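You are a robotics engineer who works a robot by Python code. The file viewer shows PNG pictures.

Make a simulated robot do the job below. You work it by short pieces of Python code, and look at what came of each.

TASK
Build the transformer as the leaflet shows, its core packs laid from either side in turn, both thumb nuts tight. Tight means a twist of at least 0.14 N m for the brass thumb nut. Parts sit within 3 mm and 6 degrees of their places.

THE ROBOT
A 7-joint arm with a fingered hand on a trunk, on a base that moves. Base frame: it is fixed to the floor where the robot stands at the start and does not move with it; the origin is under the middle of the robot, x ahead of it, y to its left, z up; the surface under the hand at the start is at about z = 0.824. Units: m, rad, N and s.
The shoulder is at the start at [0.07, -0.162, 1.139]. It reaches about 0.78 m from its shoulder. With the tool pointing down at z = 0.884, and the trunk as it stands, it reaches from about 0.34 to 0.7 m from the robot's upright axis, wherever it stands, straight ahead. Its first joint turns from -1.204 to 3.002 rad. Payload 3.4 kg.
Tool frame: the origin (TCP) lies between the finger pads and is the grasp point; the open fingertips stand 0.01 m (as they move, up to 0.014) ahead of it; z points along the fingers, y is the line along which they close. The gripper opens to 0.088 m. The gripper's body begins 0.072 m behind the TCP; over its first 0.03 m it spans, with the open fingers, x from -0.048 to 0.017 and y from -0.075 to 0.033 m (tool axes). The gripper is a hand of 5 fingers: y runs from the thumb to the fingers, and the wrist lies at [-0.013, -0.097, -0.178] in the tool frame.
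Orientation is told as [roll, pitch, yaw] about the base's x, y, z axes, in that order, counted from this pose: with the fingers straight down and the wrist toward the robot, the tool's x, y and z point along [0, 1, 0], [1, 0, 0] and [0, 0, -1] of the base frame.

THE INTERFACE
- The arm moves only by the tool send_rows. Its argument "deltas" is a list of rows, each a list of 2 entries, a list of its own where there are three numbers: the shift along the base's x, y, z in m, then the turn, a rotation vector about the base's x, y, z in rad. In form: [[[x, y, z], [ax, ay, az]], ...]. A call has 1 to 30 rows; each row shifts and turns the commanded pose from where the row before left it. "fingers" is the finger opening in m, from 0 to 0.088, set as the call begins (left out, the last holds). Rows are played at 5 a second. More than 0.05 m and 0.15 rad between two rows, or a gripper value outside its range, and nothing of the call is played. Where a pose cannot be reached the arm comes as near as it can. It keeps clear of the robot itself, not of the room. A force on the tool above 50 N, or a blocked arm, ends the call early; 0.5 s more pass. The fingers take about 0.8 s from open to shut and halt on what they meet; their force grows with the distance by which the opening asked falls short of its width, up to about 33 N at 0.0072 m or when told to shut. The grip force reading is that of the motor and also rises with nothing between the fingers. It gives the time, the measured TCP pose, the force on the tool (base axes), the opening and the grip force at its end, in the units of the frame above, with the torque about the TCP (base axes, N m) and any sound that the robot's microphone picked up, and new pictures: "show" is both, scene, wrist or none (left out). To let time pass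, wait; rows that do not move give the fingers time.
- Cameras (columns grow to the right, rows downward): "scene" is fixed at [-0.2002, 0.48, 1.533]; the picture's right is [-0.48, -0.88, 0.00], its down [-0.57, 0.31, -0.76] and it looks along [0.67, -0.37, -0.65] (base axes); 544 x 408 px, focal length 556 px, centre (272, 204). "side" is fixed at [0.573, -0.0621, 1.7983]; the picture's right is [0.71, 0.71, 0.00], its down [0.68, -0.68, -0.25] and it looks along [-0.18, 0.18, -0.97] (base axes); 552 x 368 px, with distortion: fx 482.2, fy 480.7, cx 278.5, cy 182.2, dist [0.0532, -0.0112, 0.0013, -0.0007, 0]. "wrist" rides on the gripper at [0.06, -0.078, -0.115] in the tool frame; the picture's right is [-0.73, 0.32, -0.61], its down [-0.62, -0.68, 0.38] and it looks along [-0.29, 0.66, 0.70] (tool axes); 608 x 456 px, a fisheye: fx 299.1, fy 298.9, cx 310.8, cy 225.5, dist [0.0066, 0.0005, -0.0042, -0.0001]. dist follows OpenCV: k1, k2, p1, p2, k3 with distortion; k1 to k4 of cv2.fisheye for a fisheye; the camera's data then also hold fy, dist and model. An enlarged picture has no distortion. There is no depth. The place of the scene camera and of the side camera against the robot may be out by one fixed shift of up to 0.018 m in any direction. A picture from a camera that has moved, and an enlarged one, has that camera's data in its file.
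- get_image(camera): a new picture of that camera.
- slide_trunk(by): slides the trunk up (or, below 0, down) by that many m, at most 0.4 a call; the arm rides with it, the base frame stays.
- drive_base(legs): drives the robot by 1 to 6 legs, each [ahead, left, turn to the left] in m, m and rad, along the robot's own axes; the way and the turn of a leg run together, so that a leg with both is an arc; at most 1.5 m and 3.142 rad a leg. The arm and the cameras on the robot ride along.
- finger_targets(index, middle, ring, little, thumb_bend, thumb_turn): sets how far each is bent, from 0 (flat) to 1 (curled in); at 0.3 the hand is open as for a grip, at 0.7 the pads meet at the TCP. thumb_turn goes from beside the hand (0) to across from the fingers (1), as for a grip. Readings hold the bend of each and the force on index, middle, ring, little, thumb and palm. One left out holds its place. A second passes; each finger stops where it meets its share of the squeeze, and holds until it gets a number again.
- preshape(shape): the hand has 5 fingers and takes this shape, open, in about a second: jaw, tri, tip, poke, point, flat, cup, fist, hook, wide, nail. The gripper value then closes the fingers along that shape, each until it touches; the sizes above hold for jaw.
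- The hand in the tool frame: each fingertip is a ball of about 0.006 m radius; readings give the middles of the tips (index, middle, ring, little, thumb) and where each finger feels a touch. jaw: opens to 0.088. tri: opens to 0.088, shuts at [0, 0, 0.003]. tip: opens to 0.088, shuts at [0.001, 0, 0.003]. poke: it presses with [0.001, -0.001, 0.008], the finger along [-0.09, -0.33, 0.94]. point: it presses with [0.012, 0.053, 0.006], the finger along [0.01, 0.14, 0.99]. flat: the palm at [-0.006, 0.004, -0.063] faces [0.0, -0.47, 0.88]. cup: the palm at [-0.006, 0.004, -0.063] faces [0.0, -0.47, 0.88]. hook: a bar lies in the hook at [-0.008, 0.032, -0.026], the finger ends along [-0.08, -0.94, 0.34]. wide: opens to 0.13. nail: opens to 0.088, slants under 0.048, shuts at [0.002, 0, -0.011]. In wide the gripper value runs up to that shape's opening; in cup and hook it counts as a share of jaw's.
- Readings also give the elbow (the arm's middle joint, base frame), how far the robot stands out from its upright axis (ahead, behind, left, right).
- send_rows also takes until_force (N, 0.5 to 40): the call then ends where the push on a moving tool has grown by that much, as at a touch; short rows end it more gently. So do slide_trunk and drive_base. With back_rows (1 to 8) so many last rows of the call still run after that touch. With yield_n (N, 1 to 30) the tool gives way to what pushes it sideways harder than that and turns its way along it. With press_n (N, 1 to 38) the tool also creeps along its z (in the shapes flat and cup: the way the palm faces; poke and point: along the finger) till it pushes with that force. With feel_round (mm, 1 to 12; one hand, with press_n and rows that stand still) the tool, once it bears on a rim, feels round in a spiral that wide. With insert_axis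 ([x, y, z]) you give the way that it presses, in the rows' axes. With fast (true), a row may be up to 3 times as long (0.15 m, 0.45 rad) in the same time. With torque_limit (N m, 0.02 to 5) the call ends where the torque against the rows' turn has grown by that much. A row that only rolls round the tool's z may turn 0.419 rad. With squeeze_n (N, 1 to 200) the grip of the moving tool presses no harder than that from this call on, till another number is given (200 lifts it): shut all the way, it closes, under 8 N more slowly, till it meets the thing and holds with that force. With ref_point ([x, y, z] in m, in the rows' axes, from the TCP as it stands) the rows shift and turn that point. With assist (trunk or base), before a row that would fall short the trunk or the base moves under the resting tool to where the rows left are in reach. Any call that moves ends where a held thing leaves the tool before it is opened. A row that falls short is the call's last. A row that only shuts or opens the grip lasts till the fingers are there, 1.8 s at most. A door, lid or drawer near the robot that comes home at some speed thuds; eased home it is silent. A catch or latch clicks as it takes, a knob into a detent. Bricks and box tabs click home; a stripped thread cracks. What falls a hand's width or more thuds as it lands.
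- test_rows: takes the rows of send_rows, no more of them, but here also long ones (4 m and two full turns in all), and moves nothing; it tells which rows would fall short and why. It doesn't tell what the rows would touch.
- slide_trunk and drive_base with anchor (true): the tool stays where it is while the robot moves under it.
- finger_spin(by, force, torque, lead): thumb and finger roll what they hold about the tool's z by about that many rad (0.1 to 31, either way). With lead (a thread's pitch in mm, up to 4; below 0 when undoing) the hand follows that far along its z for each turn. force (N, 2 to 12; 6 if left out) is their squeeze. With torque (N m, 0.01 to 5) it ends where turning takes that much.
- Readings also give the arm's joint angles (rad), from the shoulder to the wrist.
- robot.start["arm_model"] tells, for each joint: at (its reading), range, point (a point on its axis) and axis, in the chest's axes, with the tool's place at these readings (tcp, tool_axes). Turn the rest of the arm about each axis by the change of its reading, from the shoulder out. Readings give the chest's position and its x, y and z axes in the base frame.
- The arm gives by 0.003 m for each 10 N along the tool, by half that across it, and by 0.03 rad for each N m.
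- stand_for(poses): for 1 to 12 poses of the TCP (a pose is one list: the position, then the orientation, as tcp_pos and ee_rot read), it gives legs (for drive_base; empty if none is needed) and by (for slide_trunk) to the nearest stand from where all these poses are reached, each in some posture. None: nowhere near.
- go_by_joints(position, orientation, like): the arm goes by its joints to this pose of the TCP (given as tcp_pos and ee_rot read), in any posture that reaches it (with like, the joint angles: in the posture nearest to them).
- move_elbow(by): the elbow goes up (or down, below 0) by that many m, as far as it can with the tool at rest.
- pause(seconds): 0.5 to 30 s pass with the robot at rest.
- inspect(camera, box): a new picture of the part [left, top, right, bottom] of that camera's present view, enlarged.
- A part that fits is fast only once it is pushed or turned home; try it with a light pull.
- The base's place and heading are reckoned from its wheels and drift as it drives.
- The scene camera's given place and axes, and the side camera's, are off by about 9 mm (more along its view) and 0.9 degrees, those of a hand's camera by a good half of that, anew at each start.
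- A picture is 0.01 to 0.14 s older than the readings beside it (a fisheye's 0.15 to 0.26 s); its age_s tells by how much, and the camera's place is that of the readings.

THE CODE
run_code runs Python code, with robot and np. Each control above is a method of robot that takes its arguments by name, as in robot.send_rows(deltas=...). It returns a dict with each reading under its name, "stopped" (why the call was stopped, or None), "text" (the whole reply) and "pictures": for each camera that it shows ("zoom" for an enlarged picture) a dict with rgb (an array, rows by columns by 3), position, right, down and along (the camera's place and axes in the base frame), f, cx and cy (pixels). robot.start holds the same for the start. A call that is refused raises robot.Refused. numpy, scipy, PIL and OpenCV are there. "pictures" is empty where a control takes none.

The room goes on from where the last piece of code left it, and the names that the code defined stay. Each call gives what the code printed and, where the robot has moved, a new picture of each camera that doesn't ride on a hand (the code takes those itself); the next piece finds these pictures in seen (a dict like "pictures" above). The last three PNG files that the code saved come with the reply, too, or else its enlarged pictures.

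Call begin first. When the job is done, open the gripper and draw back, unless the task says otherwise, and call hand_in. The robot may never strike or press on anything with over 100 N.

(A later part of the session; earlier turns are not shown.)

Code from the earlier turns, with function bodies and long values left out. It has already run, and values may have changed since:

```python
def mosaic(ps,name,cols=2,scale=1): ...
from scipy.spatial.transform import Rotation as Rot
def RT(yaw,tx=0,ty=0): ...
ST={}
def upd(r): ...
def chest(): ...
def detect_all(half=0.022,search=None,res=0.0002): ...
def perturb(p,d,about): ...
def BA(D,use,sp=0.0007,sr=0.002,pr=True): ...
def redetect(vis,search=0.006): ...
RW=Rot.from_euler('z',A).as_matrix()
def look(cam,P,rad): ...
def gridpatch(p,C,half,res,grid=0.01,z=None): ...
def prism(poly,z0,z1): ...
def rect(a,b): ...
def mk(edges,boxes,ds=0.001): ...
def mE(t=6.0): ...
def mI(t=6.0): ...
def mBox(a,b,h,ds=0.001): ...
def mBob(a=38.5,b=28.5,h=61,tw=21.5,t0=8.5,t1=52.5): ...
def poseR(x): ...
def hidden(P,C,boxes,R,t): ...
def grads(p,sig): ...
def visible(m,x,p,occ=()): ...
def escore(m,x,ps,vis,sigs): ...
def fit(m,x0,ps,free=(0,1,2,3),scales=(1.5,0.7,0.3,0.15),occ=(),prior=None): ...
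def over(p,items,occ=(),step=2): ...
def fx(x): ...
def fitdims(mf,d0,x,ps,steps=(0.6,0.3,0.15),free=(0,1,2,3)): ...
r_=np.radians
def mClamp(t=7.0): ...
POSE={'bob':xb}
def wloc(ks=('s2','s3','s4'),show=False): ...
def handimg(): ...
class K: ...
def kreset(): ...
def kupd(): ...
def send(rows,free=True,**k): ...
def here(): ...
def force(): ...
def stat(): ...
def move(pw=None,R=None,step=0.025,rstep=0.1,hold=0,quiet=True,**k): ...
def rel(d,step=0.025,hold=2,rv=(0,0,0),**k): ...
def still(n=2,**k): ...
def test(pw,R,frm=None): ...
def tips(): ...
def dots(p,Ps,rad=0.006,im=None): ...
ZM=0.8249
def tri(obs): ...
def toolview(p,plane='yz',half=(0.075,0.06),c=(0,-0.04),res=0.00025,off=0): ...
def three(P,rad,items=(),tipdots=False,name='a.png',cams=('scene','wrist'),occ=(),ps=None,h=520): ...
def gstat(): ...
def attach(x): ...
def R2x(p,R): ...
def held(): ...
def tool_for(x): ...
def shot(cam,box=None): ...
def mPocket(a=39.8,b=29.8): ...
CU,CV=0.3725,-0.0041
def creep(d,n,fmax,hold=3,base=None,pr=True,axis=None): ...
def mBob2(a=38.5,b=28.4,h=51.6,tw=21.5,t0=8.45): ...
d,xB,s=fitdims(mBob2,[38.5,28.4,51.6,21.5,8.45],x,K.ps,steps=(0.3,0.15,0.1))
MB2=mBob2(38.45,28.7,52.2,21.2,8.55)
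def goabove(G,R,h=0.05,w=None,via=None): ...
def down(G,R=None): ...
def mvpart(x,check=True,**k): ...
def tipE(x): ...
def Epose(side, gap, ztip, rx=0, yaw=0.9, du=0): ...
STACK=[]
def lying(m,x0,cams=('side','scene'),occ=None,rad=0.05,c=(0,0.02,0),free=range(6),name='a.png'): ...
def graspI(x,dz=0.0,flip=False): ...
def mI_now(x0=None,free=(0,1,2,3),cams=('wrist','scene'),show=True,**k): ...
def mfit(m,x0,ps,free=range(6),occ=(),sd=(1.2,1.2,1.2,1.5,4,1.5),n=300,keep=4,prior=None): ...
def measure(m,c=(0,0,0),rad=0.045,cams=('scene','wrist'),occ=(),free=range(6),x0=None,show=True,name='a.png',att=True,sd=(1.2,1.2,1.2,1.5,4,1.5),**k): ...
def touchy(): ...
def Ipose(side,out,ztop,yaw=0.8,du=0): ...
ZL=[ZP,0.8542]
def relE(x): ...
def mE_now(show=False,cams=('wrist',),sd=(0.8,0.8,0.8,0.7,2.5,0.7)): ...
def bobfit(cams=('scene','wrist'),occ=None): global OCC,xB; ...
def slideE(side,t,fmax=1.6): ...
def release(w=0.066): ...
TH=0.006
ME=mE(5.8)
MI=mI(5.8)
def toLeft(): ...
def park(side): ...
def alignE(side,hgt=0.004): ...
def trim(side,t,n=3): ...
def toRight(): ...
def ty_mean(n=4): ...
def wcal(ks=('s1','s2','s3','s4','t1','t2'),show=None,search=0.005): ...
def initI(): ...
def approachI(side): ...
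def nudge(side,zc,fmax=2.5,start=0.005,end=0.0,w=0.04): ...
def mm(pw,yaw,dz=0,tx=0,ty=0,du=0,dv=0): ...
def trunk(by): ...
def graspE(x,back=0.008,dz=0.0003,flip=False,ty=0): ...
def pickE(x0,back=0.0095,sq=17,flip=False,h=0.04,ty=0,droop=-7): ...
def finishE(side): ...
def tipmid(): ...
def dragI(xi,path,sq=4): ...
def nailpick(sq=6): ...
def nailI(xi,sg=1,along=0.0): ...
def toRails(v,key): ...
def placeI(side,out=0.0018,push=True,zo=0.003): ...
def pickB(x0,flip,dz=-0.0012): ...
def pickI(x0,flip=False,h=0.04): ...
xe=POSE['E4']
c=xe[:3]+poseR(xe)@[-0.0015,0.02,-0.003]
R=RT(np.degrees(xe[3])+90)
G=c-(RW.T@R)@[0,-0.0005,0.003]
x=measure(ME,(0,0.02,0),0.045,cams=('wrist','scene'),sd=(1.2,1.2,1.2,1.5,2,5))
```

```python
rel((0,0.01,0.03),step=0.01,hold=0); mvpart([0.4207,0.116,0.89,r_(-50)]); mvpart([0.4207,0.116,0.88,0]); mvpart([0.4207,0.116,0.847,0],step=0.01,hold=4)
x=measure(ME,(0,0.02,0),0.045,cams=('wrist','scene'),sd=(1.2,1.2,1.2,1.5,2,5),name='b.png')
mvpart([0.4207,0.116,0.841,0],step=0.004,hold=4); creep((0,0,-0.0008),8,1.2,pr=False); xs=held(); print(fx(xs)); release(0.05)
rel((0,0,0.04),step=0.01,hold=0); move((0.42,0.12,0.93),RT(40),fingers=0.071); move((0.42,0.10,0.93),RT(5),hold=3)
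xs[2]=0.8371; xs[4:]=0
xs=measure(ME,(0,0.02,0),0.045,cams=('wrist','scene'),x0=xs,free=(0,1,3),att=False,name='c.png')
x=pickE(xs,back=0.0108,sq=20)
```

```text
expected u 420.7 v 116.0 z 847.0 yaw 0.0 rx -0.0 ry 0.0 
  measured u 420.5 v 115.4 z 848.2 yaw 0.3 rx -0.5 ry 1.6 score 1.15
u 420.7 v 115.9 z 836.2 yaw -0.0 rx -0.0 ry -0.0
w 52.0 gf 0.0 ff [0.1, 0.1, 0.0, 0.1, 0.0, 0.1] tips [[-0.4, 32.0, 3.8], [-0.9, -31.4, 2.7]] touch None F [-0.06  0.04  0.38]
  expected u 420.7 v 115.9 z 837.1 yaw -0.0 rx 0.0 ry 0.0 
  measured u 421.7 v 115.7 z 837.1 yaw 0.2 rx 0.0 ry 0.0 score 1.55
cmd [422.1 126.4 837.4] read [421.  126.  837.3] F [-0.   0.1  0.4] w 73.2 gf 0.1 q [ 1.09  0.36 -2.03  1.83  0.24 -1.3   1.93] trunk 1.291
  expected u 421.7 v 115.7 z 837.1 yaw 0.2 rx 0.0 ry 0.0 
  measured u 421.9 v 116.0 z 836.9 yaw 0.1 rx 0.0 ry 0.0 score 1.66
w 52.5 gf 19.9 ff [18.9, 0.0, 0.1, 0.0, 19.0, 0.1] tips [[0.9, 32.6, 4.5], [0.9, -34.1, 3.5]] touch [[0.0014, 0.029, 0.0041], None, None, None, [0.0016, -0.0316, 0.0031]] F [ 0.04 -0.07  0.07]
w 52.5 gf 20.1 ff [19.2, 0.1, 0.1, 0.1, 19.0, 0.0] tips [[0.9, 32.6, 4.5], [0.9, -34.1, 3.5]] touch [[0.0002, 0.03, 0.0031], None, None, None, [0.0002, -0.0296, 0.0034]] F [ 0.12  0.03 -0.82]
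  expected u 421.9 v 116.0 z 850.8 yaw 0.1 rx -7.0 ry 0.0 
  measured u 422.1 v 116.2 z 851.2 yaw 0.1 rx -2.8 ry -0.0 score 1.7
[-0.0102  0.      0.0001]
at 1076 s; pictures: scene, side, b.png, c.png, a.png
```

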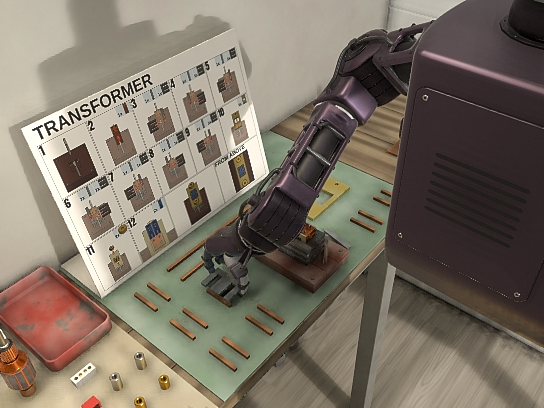

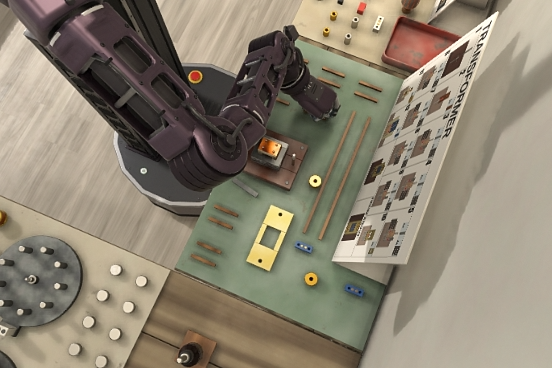

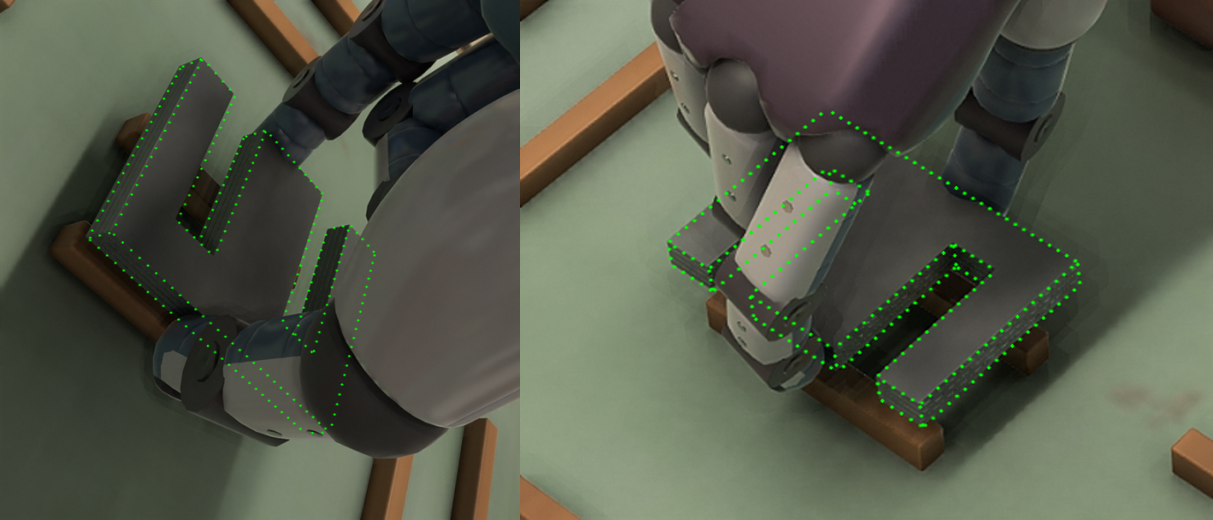

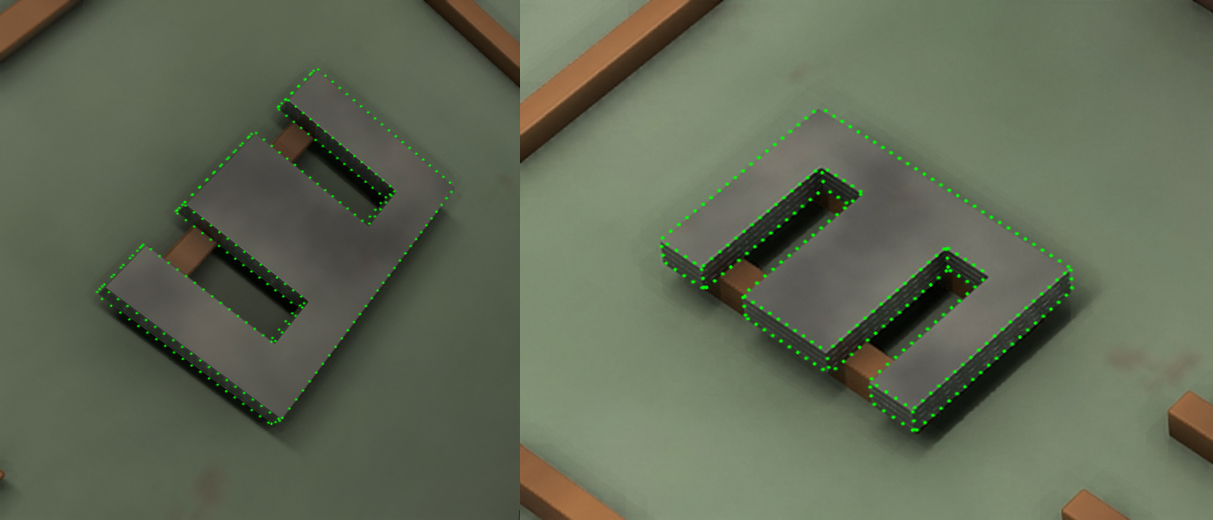

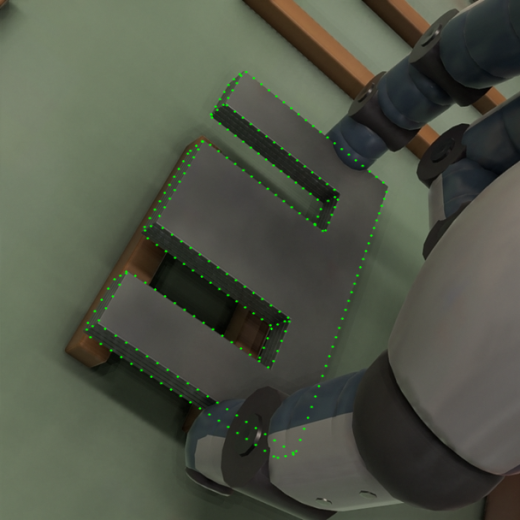

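```python
rel((0.005,0,0.04),step=0.012,hold=0); mvpart([0.42,0.10,0.95,r_(30)],rstep=0.06); mvpart([0.39,0.07,0.95,r_(100)],rstep=0.06); mvpart([0.375,0.07,0.95,r_(160)],rstep=0.06)
side=1
mvpart(Epose(side,0.025,0.93,rx=0,yaw=np.degrees(xB[3])),step=0.02,rstep=0.06)
mvpart(Epose(side,0.012,ZL[-1]+0.008,rx=0,yaw=np.degrees(xB[3])),step=0.01,hold=4,quiet=False)
x,t=mE_now(sd=(1,1,1,1,4,1)); bobfit()
mvpart(Epose(side,0.006,ZL[-1]+0.003,rx=-0.5,yaw=np.degrees(xB[3])),step=0.003,hold=4)
x,t=mE_now()
mvpart(Epose(side,0.004,ZL[-1]+0.0012,rx=-0.5,yaw=np.degrees(xB[3])),step=0.002,hold=4)
x,t=mE_now(True,cams=('wrist','scene'))
```

```text
cmd [372.1  51.9 898.8] read [372.6  51.6 898.3] F [-0.  -0.2 -1. ] w 52.2 gf 19.8 q [ 1.46  0.32 -2.18  1.5   2.09 -1.28 -2.2 ] trunk 1.287
  wcal ['s1', 's2', 's3', 's4', 't1', 't2'] res [0.27 0.46 0.17 0.1  0.18 0.18] true-cmd [ 1.   0.5 -0.3] [-0.13 -0.02 -0.2 ]
  expected u 371.9 v 62.0 z 898.2 yaw -179.4 rx 0.0 ry 0.0 
  measured u 372.8 v 62.2 z 898.3 yaw -180.1 rx -3.7 ry 0.1 score 1.78
  tip: du 0.35 dv 26.9 over stack 5.4 | back du 0.86 dv 66.5 underside 8.0
  bobbin u 372.6 v -3.8 z 900.2 yaw 0.3 rx -0.3 ry -0.1 1.8
  wcal ['s1', 's2', 's3', 's4', 't1', 't2'] res [0.32 0.43 0.29 0.21 0.13 0.22] true-cmd [1.5 0.8 0.2] [ 0.16 -0.03 -0.05]
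  expected u 372.5 v 56.4 z 893.8 yaw -179.7 rx -0.5 ry 0.0 
  measured u 372.9 v 56.9 z 894.2 yaw -179.6 rx -0.7 ry -0.1 score 1.75
  tip: du 0.65 dv 20.8 over stack 3.4 | back du 0.55 dv 60.7 underside 3.9
  wcal ['s1', 's2', 's4', 't1', 't2'] res [0.3  0.4  0.11 0.24 0.19] true-cmd [1.5 0.3 0.1] [-0.17  0.04  0.04]
  expected u 372.5 v 54.4 z 891.9 yaw -179.7 rx -0.5 ry -0.0 
  measured u 372.8 v 53.9 z 892.1 yaw -179.9 rx 0.1 ry 0.3 score 1.41
  tip: du 0.41 dv 17.7 over stack 1.9 | back du 0.49 dv 57.7 underside 1.8
at 1095 s; pictures: scene, side, a.png
```

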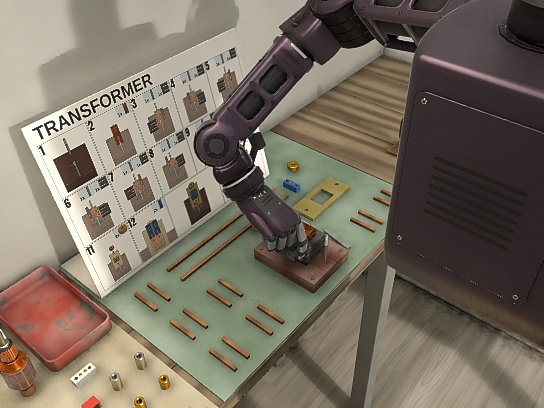

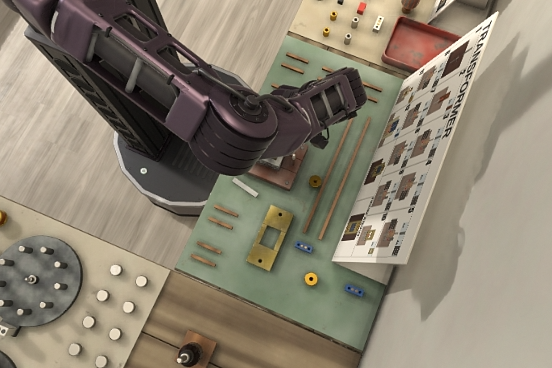

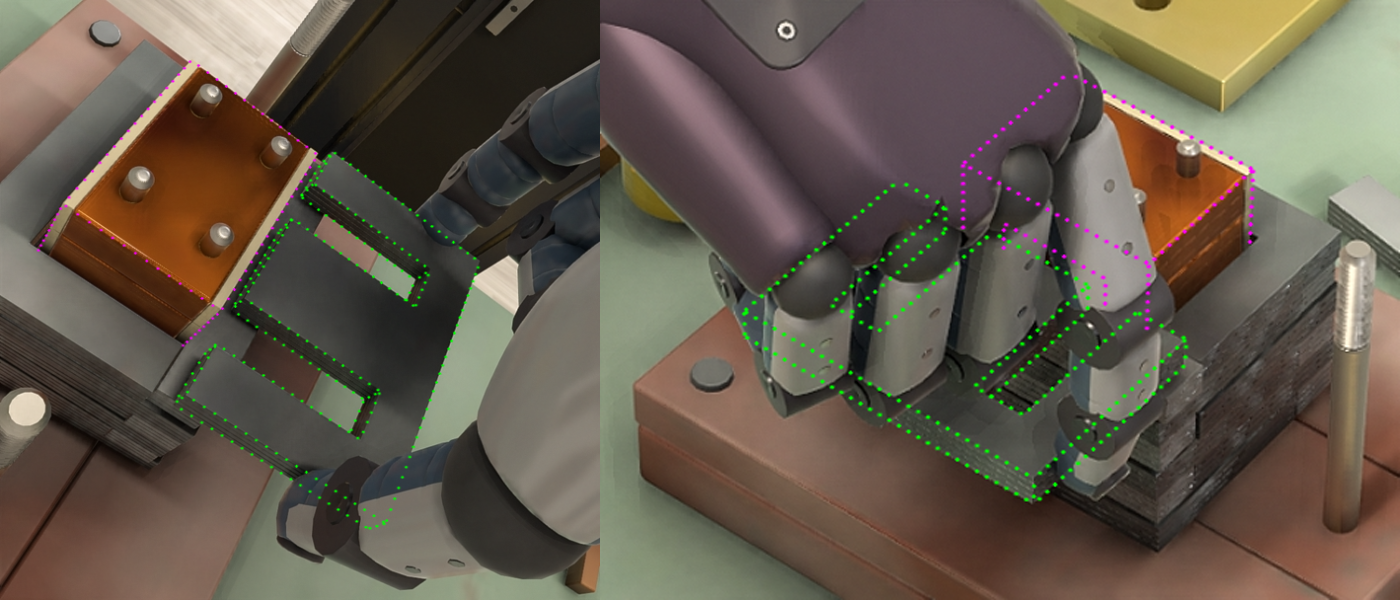

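```python
rel((-0.0003,-0.0012,-0.0013),hold=4); x,t=mE_now(cams=('wrist','scene'))
z1=look('wrist',x[:3]+poseR(x)@[-0.025,0.038,-0.006],0.012); z2=look('scene',x[:3]+poseR(x)@[0.03,0.036,-0.006],0.014)
mosaic([z1,z2],'a.png')
```

```text
wcal ['s1', 's2', 's4', 't1', 't2'] res [0.31 0.4  0.12 0.24 0.18] true-cmd [1.  0.6 0.6] [-0.18  0.04  0.04]
  expected u 372.6 v 52.7 z 890.9 yaw -179.9 rx 0.1 ry 0.3 
  measured u 372.1 v 52.9 z 891.4 yaw -179.7 rx -0.0 ry 0.2 score 1.42
  tip: du -0.27 dv 16.8 over stack 1.1 | back du -0.29 dv 56.8 underside 1.1
at 1096 s; pictures: scene, side, a.png
```

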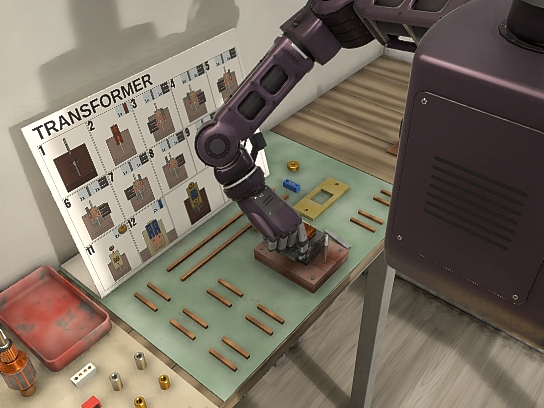

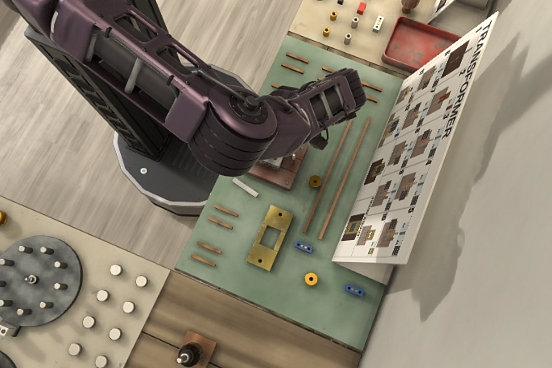

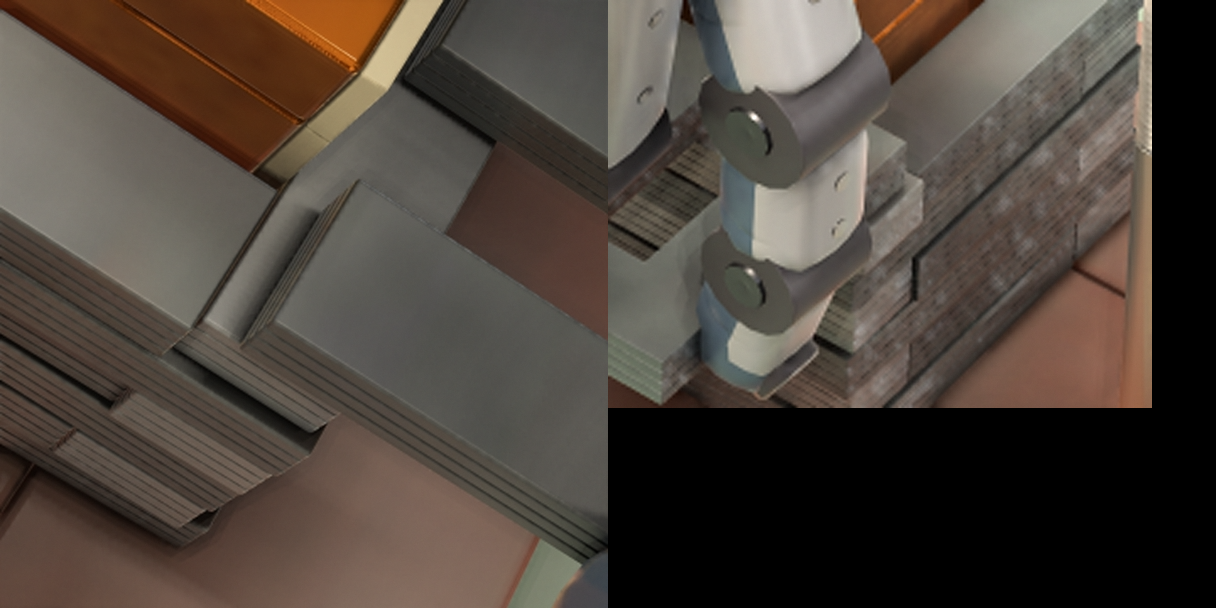

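```python
rel((0.0001,0,-0.0006),hold=5)
dirv=Rot.from_euler('z',xB[3]).apply([0,-1,0])
hit=creep(dirv*0.001,5,1.5,hold=4)
x,t=mE_now(sd=(0.5,0.5,0.5,0.4,1.5,0.4))
if not hit and t[1]<0.0135:
    hit=creep(dirv*0.002,7,1.8,hold=3)
    x,t=mE_now(True,sd=(0.5,0.5,0.5,0.4,1.5,0.4))
```

```text
[371.4  41.6 890.8] dF [-0.1  0.2  0.2] ff [19.2, 18.8]
    [371.4  40.6 890.8] dF [-0.3  0.1  0.3] ff [19.2, 18.9]
    [371.4  39.6 890.8] dF [ 0.  -0.1 -0.3] ff [19.2, 18.9]
    [371.4  38.6 890.8] dF [ 0.3 -0.   0.1] ff [19.2, 18.9]
    [371.4  37.6 890.8] dF [ 0.4 -0.3  0.4] ff [19.2, 18.9]
  wcal ['s1', 's2', 's4', 't1', 't2'] res [0.29 0.41 0.12 0.24 0.2 ] true-cmd [ 1.   0.4 -0. ] [-0.17  0.04  0.02]
  expected u 372.3 v 48.0 z 890.9 yaw -179.7 rx -0.0 ry 0.2 
  measured u 372.2 v 47.8 z 890.0 yaw -179.9 rx 1.1 ry 0.2 score 1.77
  tip: du -0.23 dv 11.5 over stack 0.5 | back du -0.17 dv 51.6 underside -0.3
    [371.4  35.6 890.8] dF [-0.3  0.2 -0.1] ff [19.2, 18.8]
    [371.4  33.6 890.8] dF [-0.3  0.5 -0.2] ff [19.2, 19.0]
    [371.4  31.6 890.8] dF [ 0.   0.2 -0.7] ff [19.2, 18.9]
    [371.4  29.6 890.8] dF [-0.2  0.3 -0.3] ff [19.3, 19.0]
    [371.4  27.6 890.8] dF [-0.5 -0.  -0.1] ff [19.2, 18.9]
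    [371.4  25.6 890.8] dF [-0.4 -0.  -0.2] ff [19.2, 19.0]
    [371.4  23.6 890.8] dF [-0.3  0.5  0.8] ff [19.5, 19.1]
  wcal ['s1', 's2', 's4', 't1', 't2'] res [0.27 0.39 0.14 0.25 0.18] true-cmd [ 1.3  0.6 -0. ] [-0.15  0.05  0.02]
  expected u 372.3 v 33.8 z 890.0 yaw -179.9 rx 1.1 ry 0.2 
  measured u 372.1 v 34.2 z 889.8 yaw -179.7 rx 0.3 ry -0.2 score 1.74
  tip: du -0.33 dv -2.0 over stack -0.3 | back du -0.37 dv 38.1 underside -0.5
at 1109 s; pictures: scene, side, a.png
```

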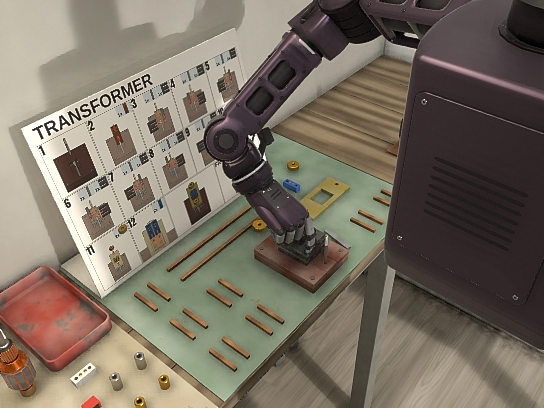

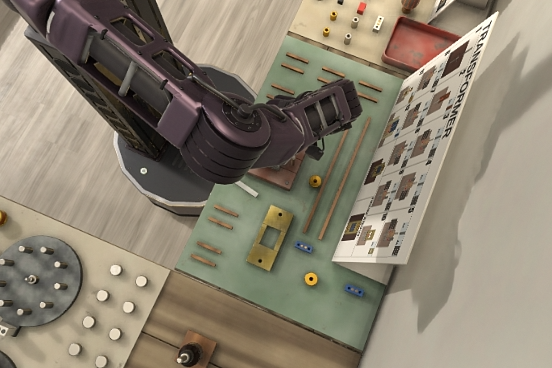

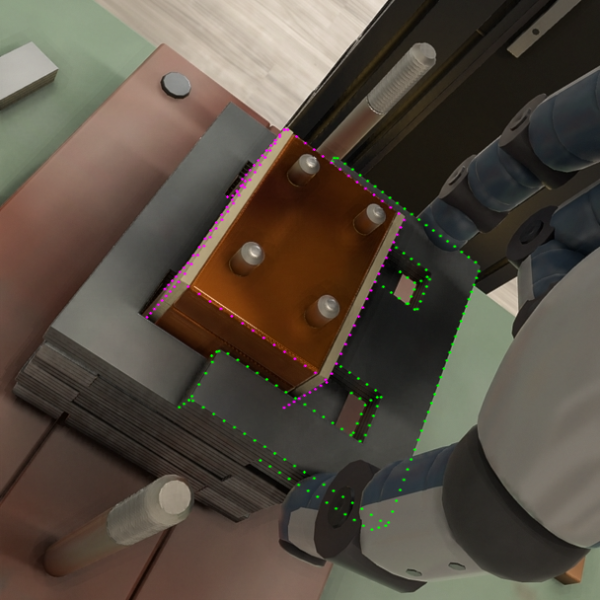

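```python
release(); rel((0,0.006,0),step=0.003,hold=0)
nudge(1,ZL[-1]+0.0032,start=0.017,end=0.0002); park(1)
x=lying(ME,[CU,CV+0.025,ZL[-1]+TH,r_(180.3),0,0]); relE(x)
```

```text
w 65.6 gf 0.2 ff [0.1, 0.0, 0.1, 0.1, 0.0, 0.0] tips [[0.0, 37.9, 3.4], [0.4, -38.6, 2.9]] touch None F [ 0.01 -0.08 -0.28]
  wcal ['s1', 's2', 's4', 't1', 't2'] res [0.32 0.38 0.09 0.25 0.17] true-cmd [ 1.6  0.6 -0.3] [-0.09  0.06  0.07]
    [371.7  42.8 890.9] dF [ 0.1 -0.5  0. ] ff [0.0, 0.0]
    [371.7  41.8 890.9] dF [ 0.4 -0.5 -0.4] ff [0.1, 0.0]
    [371.7  40.7 890.9] dF [ 0.1 -0.  -0.1] ff [0.1, 0.2]
    [371.7  39.7 890.9] dF [-0.1 -0.  -0.1] ff [0.2, 0.1]
    [371.7  38.7 890.9] dF [-0.1  0.2 -0.1] ff [0.1, 0.1]
    [371.7  37.7 890.9] dF [-0.1  0.2  0.3] ff [0.1, 0.1]
    [371.7  36.7 890.9] dF [-0.   0.   0.1] ff [0.0, 0.1]
    [371.7  35.6 890.9] dF [ 0.1  0.1 -0.2] ff [0.1, 0.0]
    [371.7  34.6 890.9] dF [-0.2  0.2 -0.1] ff [0.0, 0.0]
    [371.7  33.6 890.9] dF [0.3 0.2 0.1] ff [0.2, 0.1]
    [371.7  32.6 890.9] dF [-0.1  0.1 -0.3] ff [0.3, 0.1]
    [371.7  31.5 890.9] dF [-0.1  0.1  0.4] ff [0.1, 0.0]
    [371.7  30.5 890.9] dF [ 0.1 -0.2  0. ] ff [0.0, 0.0]
    [371.7  29.5 890.9] dF [-0.   0.2  0. ] ff [0.0, 0.0]
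    [371.7  28.5 890.9] dF [0.2 0.1 0.1] ff [0.1, 0.0]
    [371.7  27.5 890.9] dF [-0.   0.1  0.1] ff [0.2, 0.4]
    [371.7  26.4 890.9] dF [-0.3  0.5 -0. ] ff [0.4, 0.7]
ball at [0.3725 0.0262 0.8874]
cmd [419.9 100.  980. ] read [419.1  99.6 980.5] F [ 0.4 -0.  -0.1] w 40.1 gf 0.1 q [ 1.44  0.76 -1.83  2.25  0.71 -0.97  1.05] trunk 1.26
  expected u 372.5 v 20.9 z 890.3 yaw 180.3 rx 0.0 ry 0.0 
  measured u 372.6 v 20.2 z 890.0 yaw 180.1 rx 0.3 ry 0.1 score 1.75
  tip: du 0.02 dv -16.0 over stack -0.1 | back du 0.15 dv 24.0 underside -0.3
at 1143 s; pictures: scene, side, a.png
```

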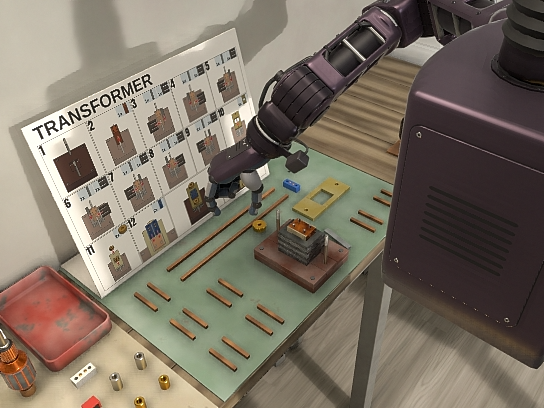

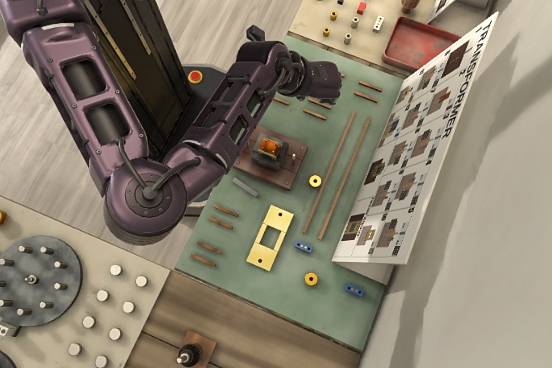

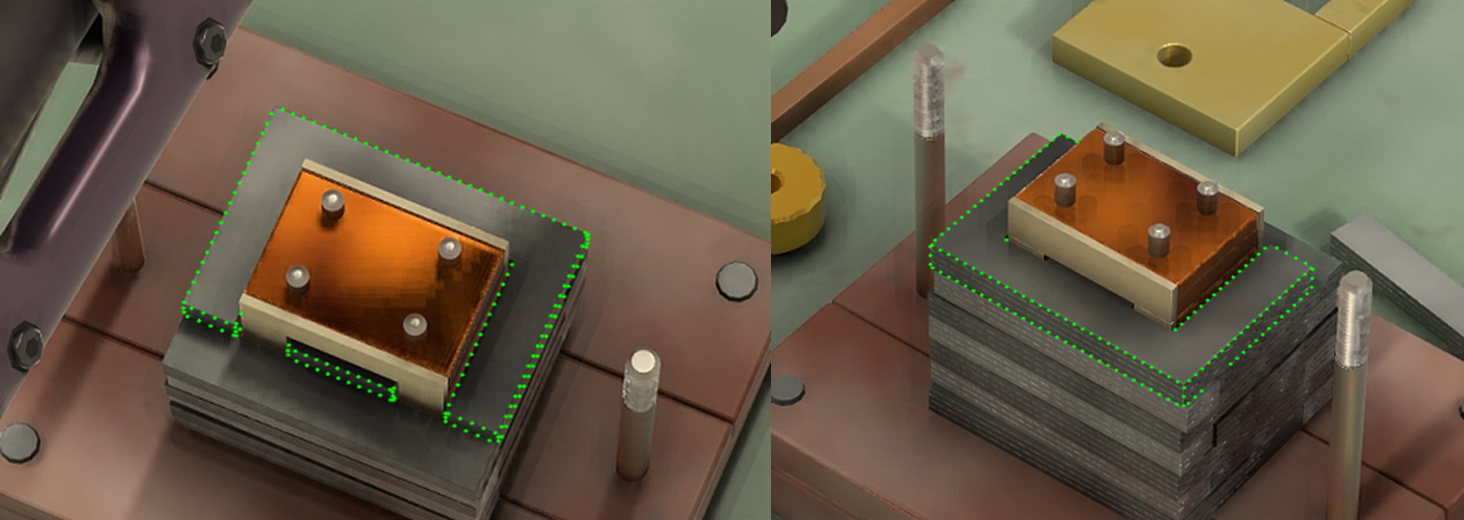

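```python
STACK.append((ME,x)); ZL.append(0.8903); OCC=[(MB2,xB)]+STACK
print(ST['chest position'])
for dz in(0,0.04,0.08,0.12): print(dz,[mm(p,y,dz) for p,y in [((0.351,-0.082,0.834),-12),((0.351,-0.082,0.91),-12),((0.362,-0.1035,0.834),-53),((0.362,-0.1035,0.88),-53),((0.362,-0.1035,0.82),37)]])
```

```text
[-0.0383, 0.1311, 1.2604]
0 [0.2, 0.06, -0.01, -0.04, 0.56]
0.04 [0.27, 0.15, 0.03, -0.02, 0.7]
0.08 [0.35, 0.21, 0.07, 0.02, 0.86]
0.12 [0.42, 0.28, 0.13, 0.06, 0.97]
at 1143 s; pictures: none, as the robot has not moved
```

```python
trunk(0.11)
move((0.40,-0.05,0.97),RT(10),fingers=0.071)
xs=dragI(POSE['I1'],[(0.356,-0.097,-25),(0.362,-0.1045,-52)],sq=3.5)
move((0.38,-0.11,0.92),RT(-10)); move((0.44,-0.12,0.96),RT(30),hold=3,quiet=False)
xs[2]=0.8304; xs[4:]=0
POSE['I1']=measure(MI,(0,0,0),0.06,cams=('side','scene','wrist'),x0=xs,free=(0,1,3),att=False,sd=(2.5,2.5,0.5,4,1,1))
```

```text
trunk 1.374
cmd [351.1 -82.1 837.6] read [351.  -81.2 838.4] F [-0.1 -0.  -0.3] w 72.4 gf 0.0 q [ 0.64  0.9  -1.82  1.79 -0.2  -1.03  2.01] trunk 1.375
    [351.1 -82.1 836.8] dF [-0.1 -0.2  0.3] ff [0.0, 0.0]
    [351.1 -82.1 836. ] dF [ 0.5  0.1 -0.1] ff [0.0, 0.0]
    [351.1 -82.1 835.2] dF [0.3 0.2 0.1] ff [0.0, 0.0]
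    [351.1 -82.1 834.4] dF [0.2 0.1 0.3] ff [0.0, 0.0]
    [351.1 -82.1 833.6] dF [0.1 0.  0.1] ff [0.1, 0.0]
    [351.1 -82.1 832.8] dF [0.1 0.4 1. ] ff [0.4, 0.2]
w 58.5 gf 3.8 ff [2.8, 0.0, 0.1, 0.1, 2.6, 0.0] tips [[-0.1, 33.4, 2.4], [0.2, -34.5, 2.7]] touch [[-0.0001, 0.0305, 0.0043], None, None, None, [-0.0004, -0.0305, 0.0043]] F [ 0.05 -0.04  0.27]
w 58.7 gf 3.2 ff [2.8, 0.1, 0.1, 0.0, 2.6, 0.0] tips [[-0.1, 33.4, 2.4], [0.2, -34.5, 2.7]] touch [[0.0006, 0.0314, 0.0042], None, None, None, [0.0004, -0.03, 0.004]] F [-0.03 -0.04 -0.02]
w 58.1 gf 3.6 ff [3.6, 0.0, 0.1, 0.0, 2.7, 0.0] tips [[-0.1, 33.4, 2.4], [0.2, -34.5, 2.7]] touch [[-0.0003, 0.0318, 0.0055], None, None, None, [-0.0001, -0.0292, 0.0039]] F [-0.11  0.39  1.2 ]
cmd [ 440.1 -119.9  960.1] read [ 440.8 -119.2  961. ] F [-0.  -0.2  0.1] w 68.5 gf 0.1 q [ 1.47  1.09 -2.34  1.82  0.26 -0.26  1.23] trunk 1.371
  expected u 362.0 v -104.6 z 830.4 yaw -52.0 rx 0.0 ry 0.0 
  measured u 361.7 v -104.8 z 830.4 yaw -51.7 rx 0.0 ry 0.0 score 1.63
at 1176 s; pictures: scene, side, a.png
```

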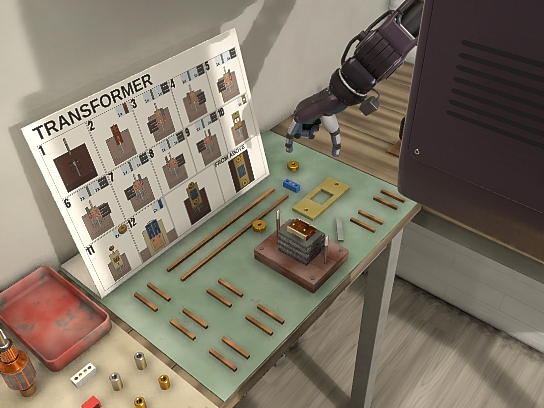

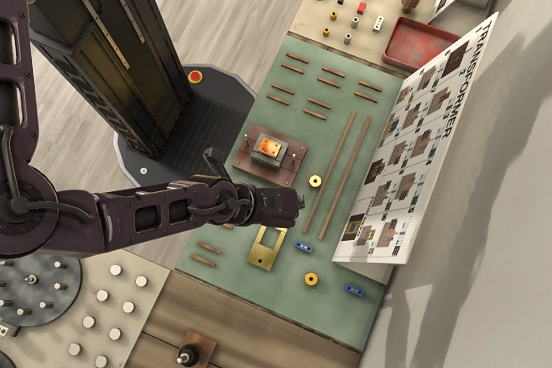

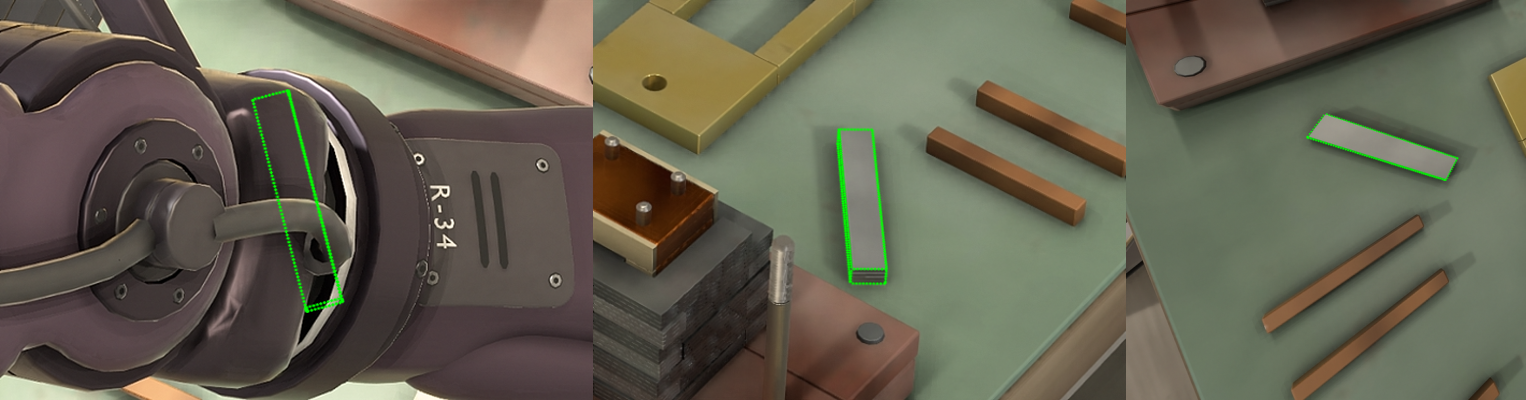

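```python
move((0.42,-0.10,1.09),RT(55)); trunk(-0.135)
x=nailI(POSE['I1'],along=-0.002)
rel((0,0,0.03),step=0.008,hold=0); mvpart([0.42,-0.11,0.92,r_(-30)]); mvpart([0.50,-0.075,0.92,r_(-3)]); toRails(-0.07,'I1')
```

```text
trunk 1.2475
cmd [ 361.8 -104.6  831.2] read [ 361.8 -104.2  832.6] F [-0.  -0.  -0.2] w 21.8 gf 0.1 q [ 1.22  1.29 -2.11  2.04  0.34 -0.31  0.86] trunk 1.24
w 21.9 gf 0.0 ff [2.8, 0.1, 0.1, 0.0, 0.1, 0.0] tips [[2.2, 16.7, -10.6], [0.9, -17.1, -10.8]] touch [[0.0046, 0.0128, -0.0047], None, None, None, None] F [0.06 0.08 2.37]
w 4.9 gf 5.8 ff [6.2, 0.0, 0.0, 0.1, 5.0, 0.1] tips [[3.0, 5.1, -11.0], [2.4, -14.1, -11.4]] touch [[0.0017, 0.0016, -0.0073], None, None, None, [0.0016, -0.0099, -0.0111]] F [ 0.79 -0.04  2.99]
cmd [ 361.7 -103.6  819.1] read [ 361.7 -103.6  819.1] F [ 0.8 -0.   3. ] w 4.9 gf 5.8 q [ 1.15  1.27 -2.06  2.01  0.28 -0.3   0.9 ] trunk 1.24
w 4.1 gf 6.3 ff [4.6, 0.1, 0.1, 0.0, 4.6, 0.1] tips [[2.6, 4.6, -9.9], [2.2, -14.0, -10.3]] touch [[0.0017, 0.001, -0.0092], None, None, None, [0.0009, -0.0095, -0.0102]] F [ 0.16 -0.04 -0.18]
  expected u 359.7 v -106.3 z 844.4 yaw -51.7 rx 0.0 ry 0.0 
  measured u 358.9 v -106.0 z 846.8 yaw -48.8 rx -4.9 ry -0.6 score 1.18
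[ 0.     -0.0043 -0.0119]
u 512.8 v -70.0 z 840.8 yaw -0.0 rx -0.0 ry 0.0
w 20.9 gf 0.0 ff [0.1, 0.0, 0.0, 0.1, 0.0, 0.0] tips [[1.9, 16.0, -11.3], [2.6, -16.3, -12.2]] touch None F [ 0.23 -0.11  0.49]
cmd [ 440.  -120.1  970. ] read [ 440.4 -121.2  969.9] F [-0.1  0.1 -0. ] w 20.9 gf 0.1 q [ 1.63  1.33 -2.03  2.01  1.41 -0.55 -0.02] trunk 1.255
  expected u 512.8 v -70.0 z 837.2 yaw -0.0 rx 0.0 ry 0.0 
  measured u 513.6 v -70.1 z 837.4 yaw -3.1 rx 0.0 ry 0.0 score 2.29
at 1215 s; pictures: scene, side, b.png, a.png
```

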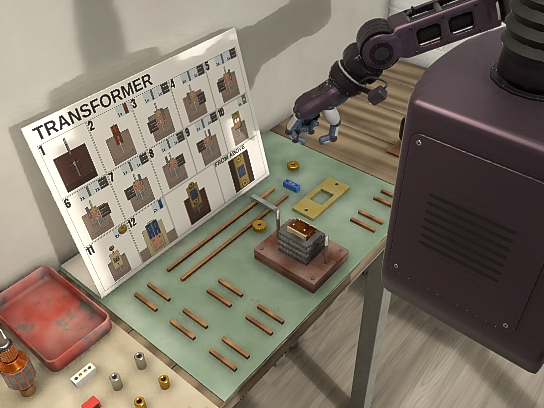

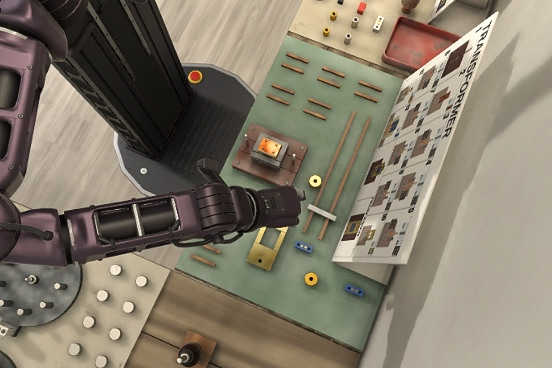

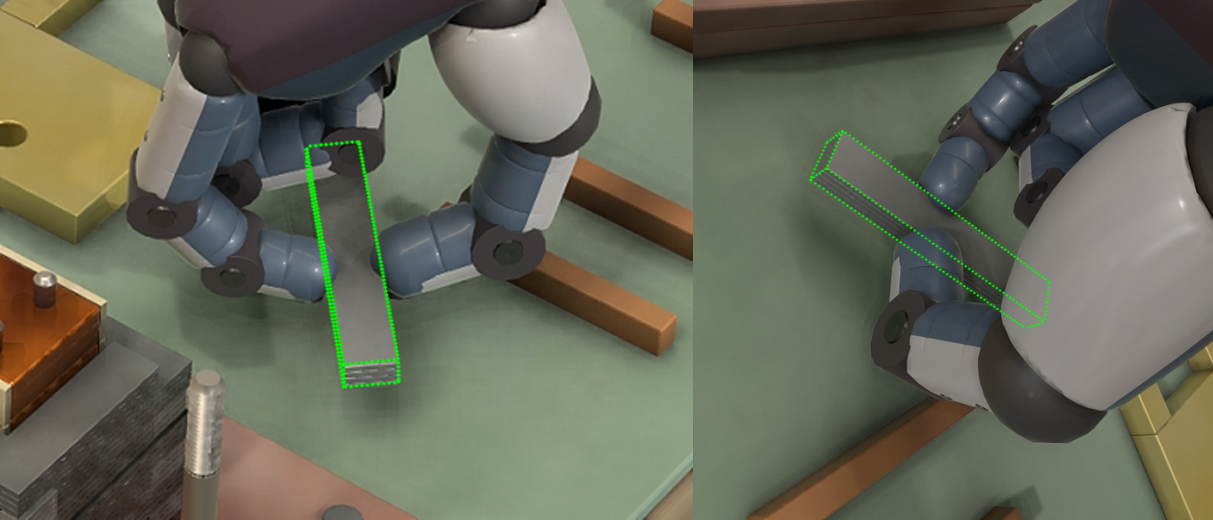

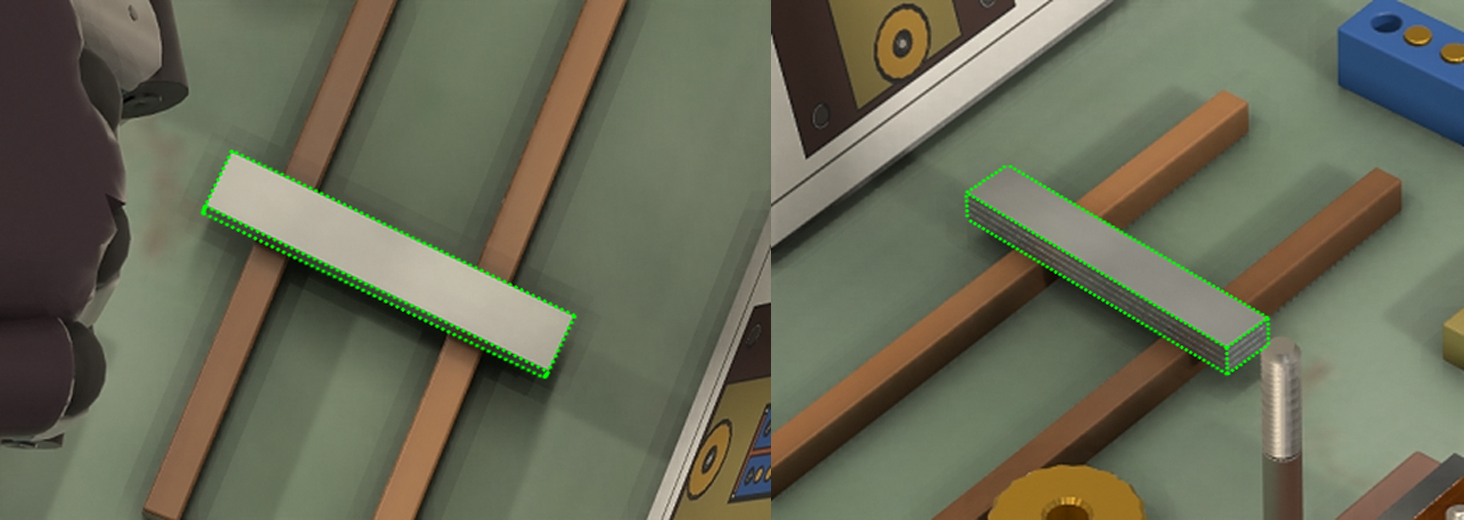

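```python
upd(robot.preshape(shape='tip')); kreset(); stat(); trunk(0.04); pickI(POSE['I1']); rel((0,0,0.06),step=0.015,hold=0); mvpart([0.43,-0.07,0.935,0]); x=approachI(-1)
```

```text
cmd [ 440.3 -121.1  970.2] read [ 440.3 -121.1  970.2] F [ 0.7  0.4 -0.3] w 81.5 gf 0.0 q [ 1.63  1.33 -2.03  2.01  1.41 -0.55 -0.02] trunk 1.255
trunk 1.2929
cmd [513.9 -70.1 837.4] read [513.2 -70.  838.2] F [0.3 0.1 0. ] w 68.2 gf 0.0 q [ 1.04  0.8  -1.81  1.59  0.33 -0.78  1.52] trunk 1.293
  expected u 513.6 v -70.1 z 837.4 yaw -3.1 rx 0.0 ry 0.0 
  measured u 513.4 v -68.8 z 837.4 yaw -3.2 rx 0.0 ry 0.0 score 1.76
  adjust [-0.1  1.3  0. ]
w 56.3 gf 7.9 ff [7.2, 0.1, 0.1, 0.0, 7.2, 0.0] tips [[-0.5, 34.3, 3.8], [0.0, -33.9, 2.2]] touch [[-0.0005, 0.0311, 0.0038], None, None, None, [-0.0007, -0.0292, 0.0015]] F [-0.09 -0.06  0.13]
w 56.3 gf 8.5 ff [7.2, 0.1, 0.1, 0.1, 7.2, 0.0] tips [[-0.5, 34.3, 3.8], [0.0, -33.9, 2.2]] touch [[-0.0003, 0.031, 0.0038], None, None, None, [-0.0003, -0.029, 0.0016]] F [ 0.06 -0.1  -0.75]
cmd [371.9 -42.1 895.1] read [370.7 -41.9 893.9] F [ 0.1 -0.1 -0.4] w 56.4 gf 8.2 q [ 0.99  1.05 -1.88  2.26  0.07 -1.16  1.67] trunk 1.293
  touch y [ 0.4  0.3 -0.3] tips y [0.1 0.1 0.1]
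  wcal ['s1', 's3', 's4', 't2'] res [0.06 0.18 0.17 0.19] true-cmd [-1.6  0.5 -0.1] [-0.07 -0.05 -0.04]
  expected u 370.4 v -41.6 z 895.2 yaw 0.8 rx 0.0 ry 0.0 
  measured u 371.4 v -41.7 z 893.3 yaw 0.5 rx 0.5 ry 0.2 score 1.87
[ 0.0004 -0.0004  0.0019]
at 1237 s; pictures: scene, side, b.png
```

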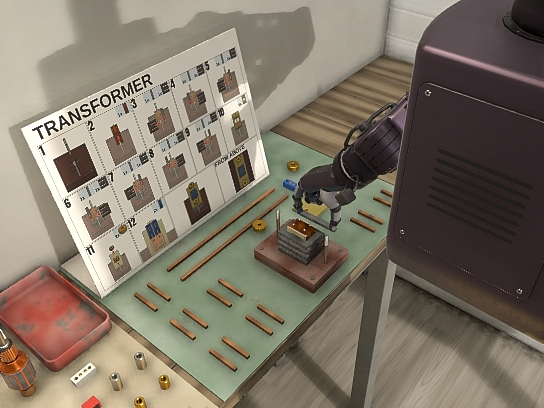

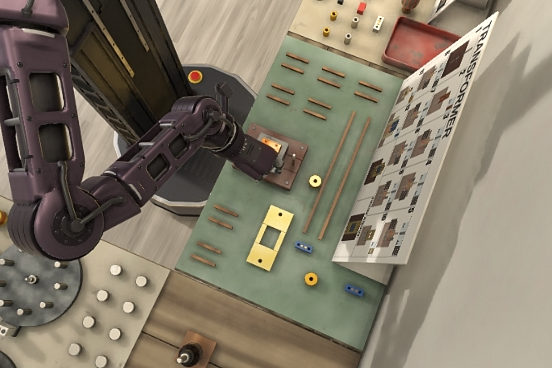

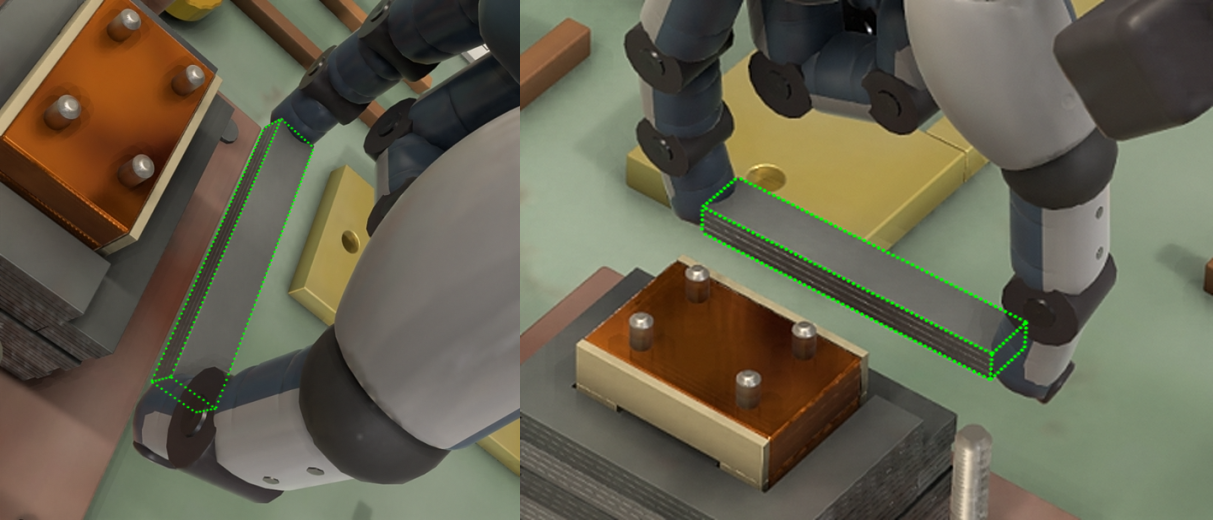

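```python
x=placeI(-1,0.0022,zo=0.004); STACK.append((MI,x)); OCC=[(MB2,xB)]+STACK; print([fx(s[1]) for s in STACK])
```

```text
u 372.8 v -26.2 z 888.1 yaw 0.8 rx 0.0 ry 0.0
w 65.6 gf 0.0 ff [0.1, 0.0, 0.0, 0.0, 0.1, 0.0] tips [[-0.5, 39.0, 3.0], [0.0, -40.5, 2.0]] touch None F [-0.05  0.02 -0.07]
  wcal ['s1', 's3', 's4', 't2'] res [0.11 0.09 0.36 0.3 ] true-cmd [-0.3  0.2 -0.1] [-0.27 -0.06  0.17]
    [373.4 -38.9 889. ] dF [-0.3  0.1 -0.1] ff [0.0, 0.0]
    [373.4 -37.9 889. ] dF [-0.4  0.3 -0.3] ff [0.0, 0.0]
    [373.4 -36.9 889. ] dF [-0.3 -0.1  0.1] ff [0.1, 0.0]
    [373.4 -36.  889. ] dF [-0.6 -0.5 -0.1] ff [0.1, 0.1]
    [373.4 -35.  889. ] dF [-0.7 -0.4 -0.2] ff [0.3, 0.3]
ball at [ 0.3724 -0.035   0.8864]
cmd [ 420.  -119.8  960. ] read [ 419.8 -118.3  960. ] F [0.2 0.3 0. ] w 39.8 gf 0.0 q [ 1.32  1.34 -1.9   2.13  0.64 -0.62  0.89] trunk 1.293
  wcal ['s1', 's2', 's3', 's4', 't1', 't2'] res [0.07 0.25 0.09 0.13 0.11 0.08] true-cmd [-0.3  0.3  0.6] [-0.06 -0.15  0.16]
  expected u 372.8 v -24.1 z 890.3 yaw 0.8 rx 0.0 ry 0.0 
  measured u 373.4 v -24.1 z 890.3 yaw 0.2 rx -0.8 ry -0.1 score 2.18
['u 371.3 v 21.9 z 854.2 yaw 180.8 rx 0.3 ry 0.1', 'u 372.9 v -24.1 z 854.2 yaw 0.5 rx 0.1 ry 0.1', 'u 373.1 v -29.2 z 860.5 yaw 1.6 rx -0.4 ry 0.1', 'u 372.3 v 15.0 z 860.2 yaw 180.7 rx 0.0 ry 0.0', 'u 371.8 v 21.1 z 866.2 yaw 180.0 rx 0.0 ry 0.0', 'u 372.5 v -23.9 z 866.4 yaw -0.6 rx -0.8 ry -0.1', 'u 372.3 v -29.9 z 872.7 yaw 0.6 rx -0.9 ry -0.1', 'u 372.8 v 15.1 z 872.1 yaw 180.1 rx 0.6 ry 0.1', 'u 373.2 v 21.2 z 878.3 yaw 180.5 rx 0.0 ry 0.0', 'u 373.3 v -23.8 z 878.4 yaw 1.1 rx -1.6 ry 0.1', 'u 372.7 v -29.3 z 884.3 yaw 0.2 rx 0.0 ry 0.0', 'u 371.5 v 15.6 z 884.3 yaw 180.2 rx 1.4 ry 0.0', 'u 372.6 v 20.2 z 890.0 yaw 180.1 rx 0.3 ry 0.1', 'u 373.4 v -24.1 z 890.3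 yaw 0.2 rx -0.8 ry -0.1']
at 1265 s; pictures: scene, side, a.png
```

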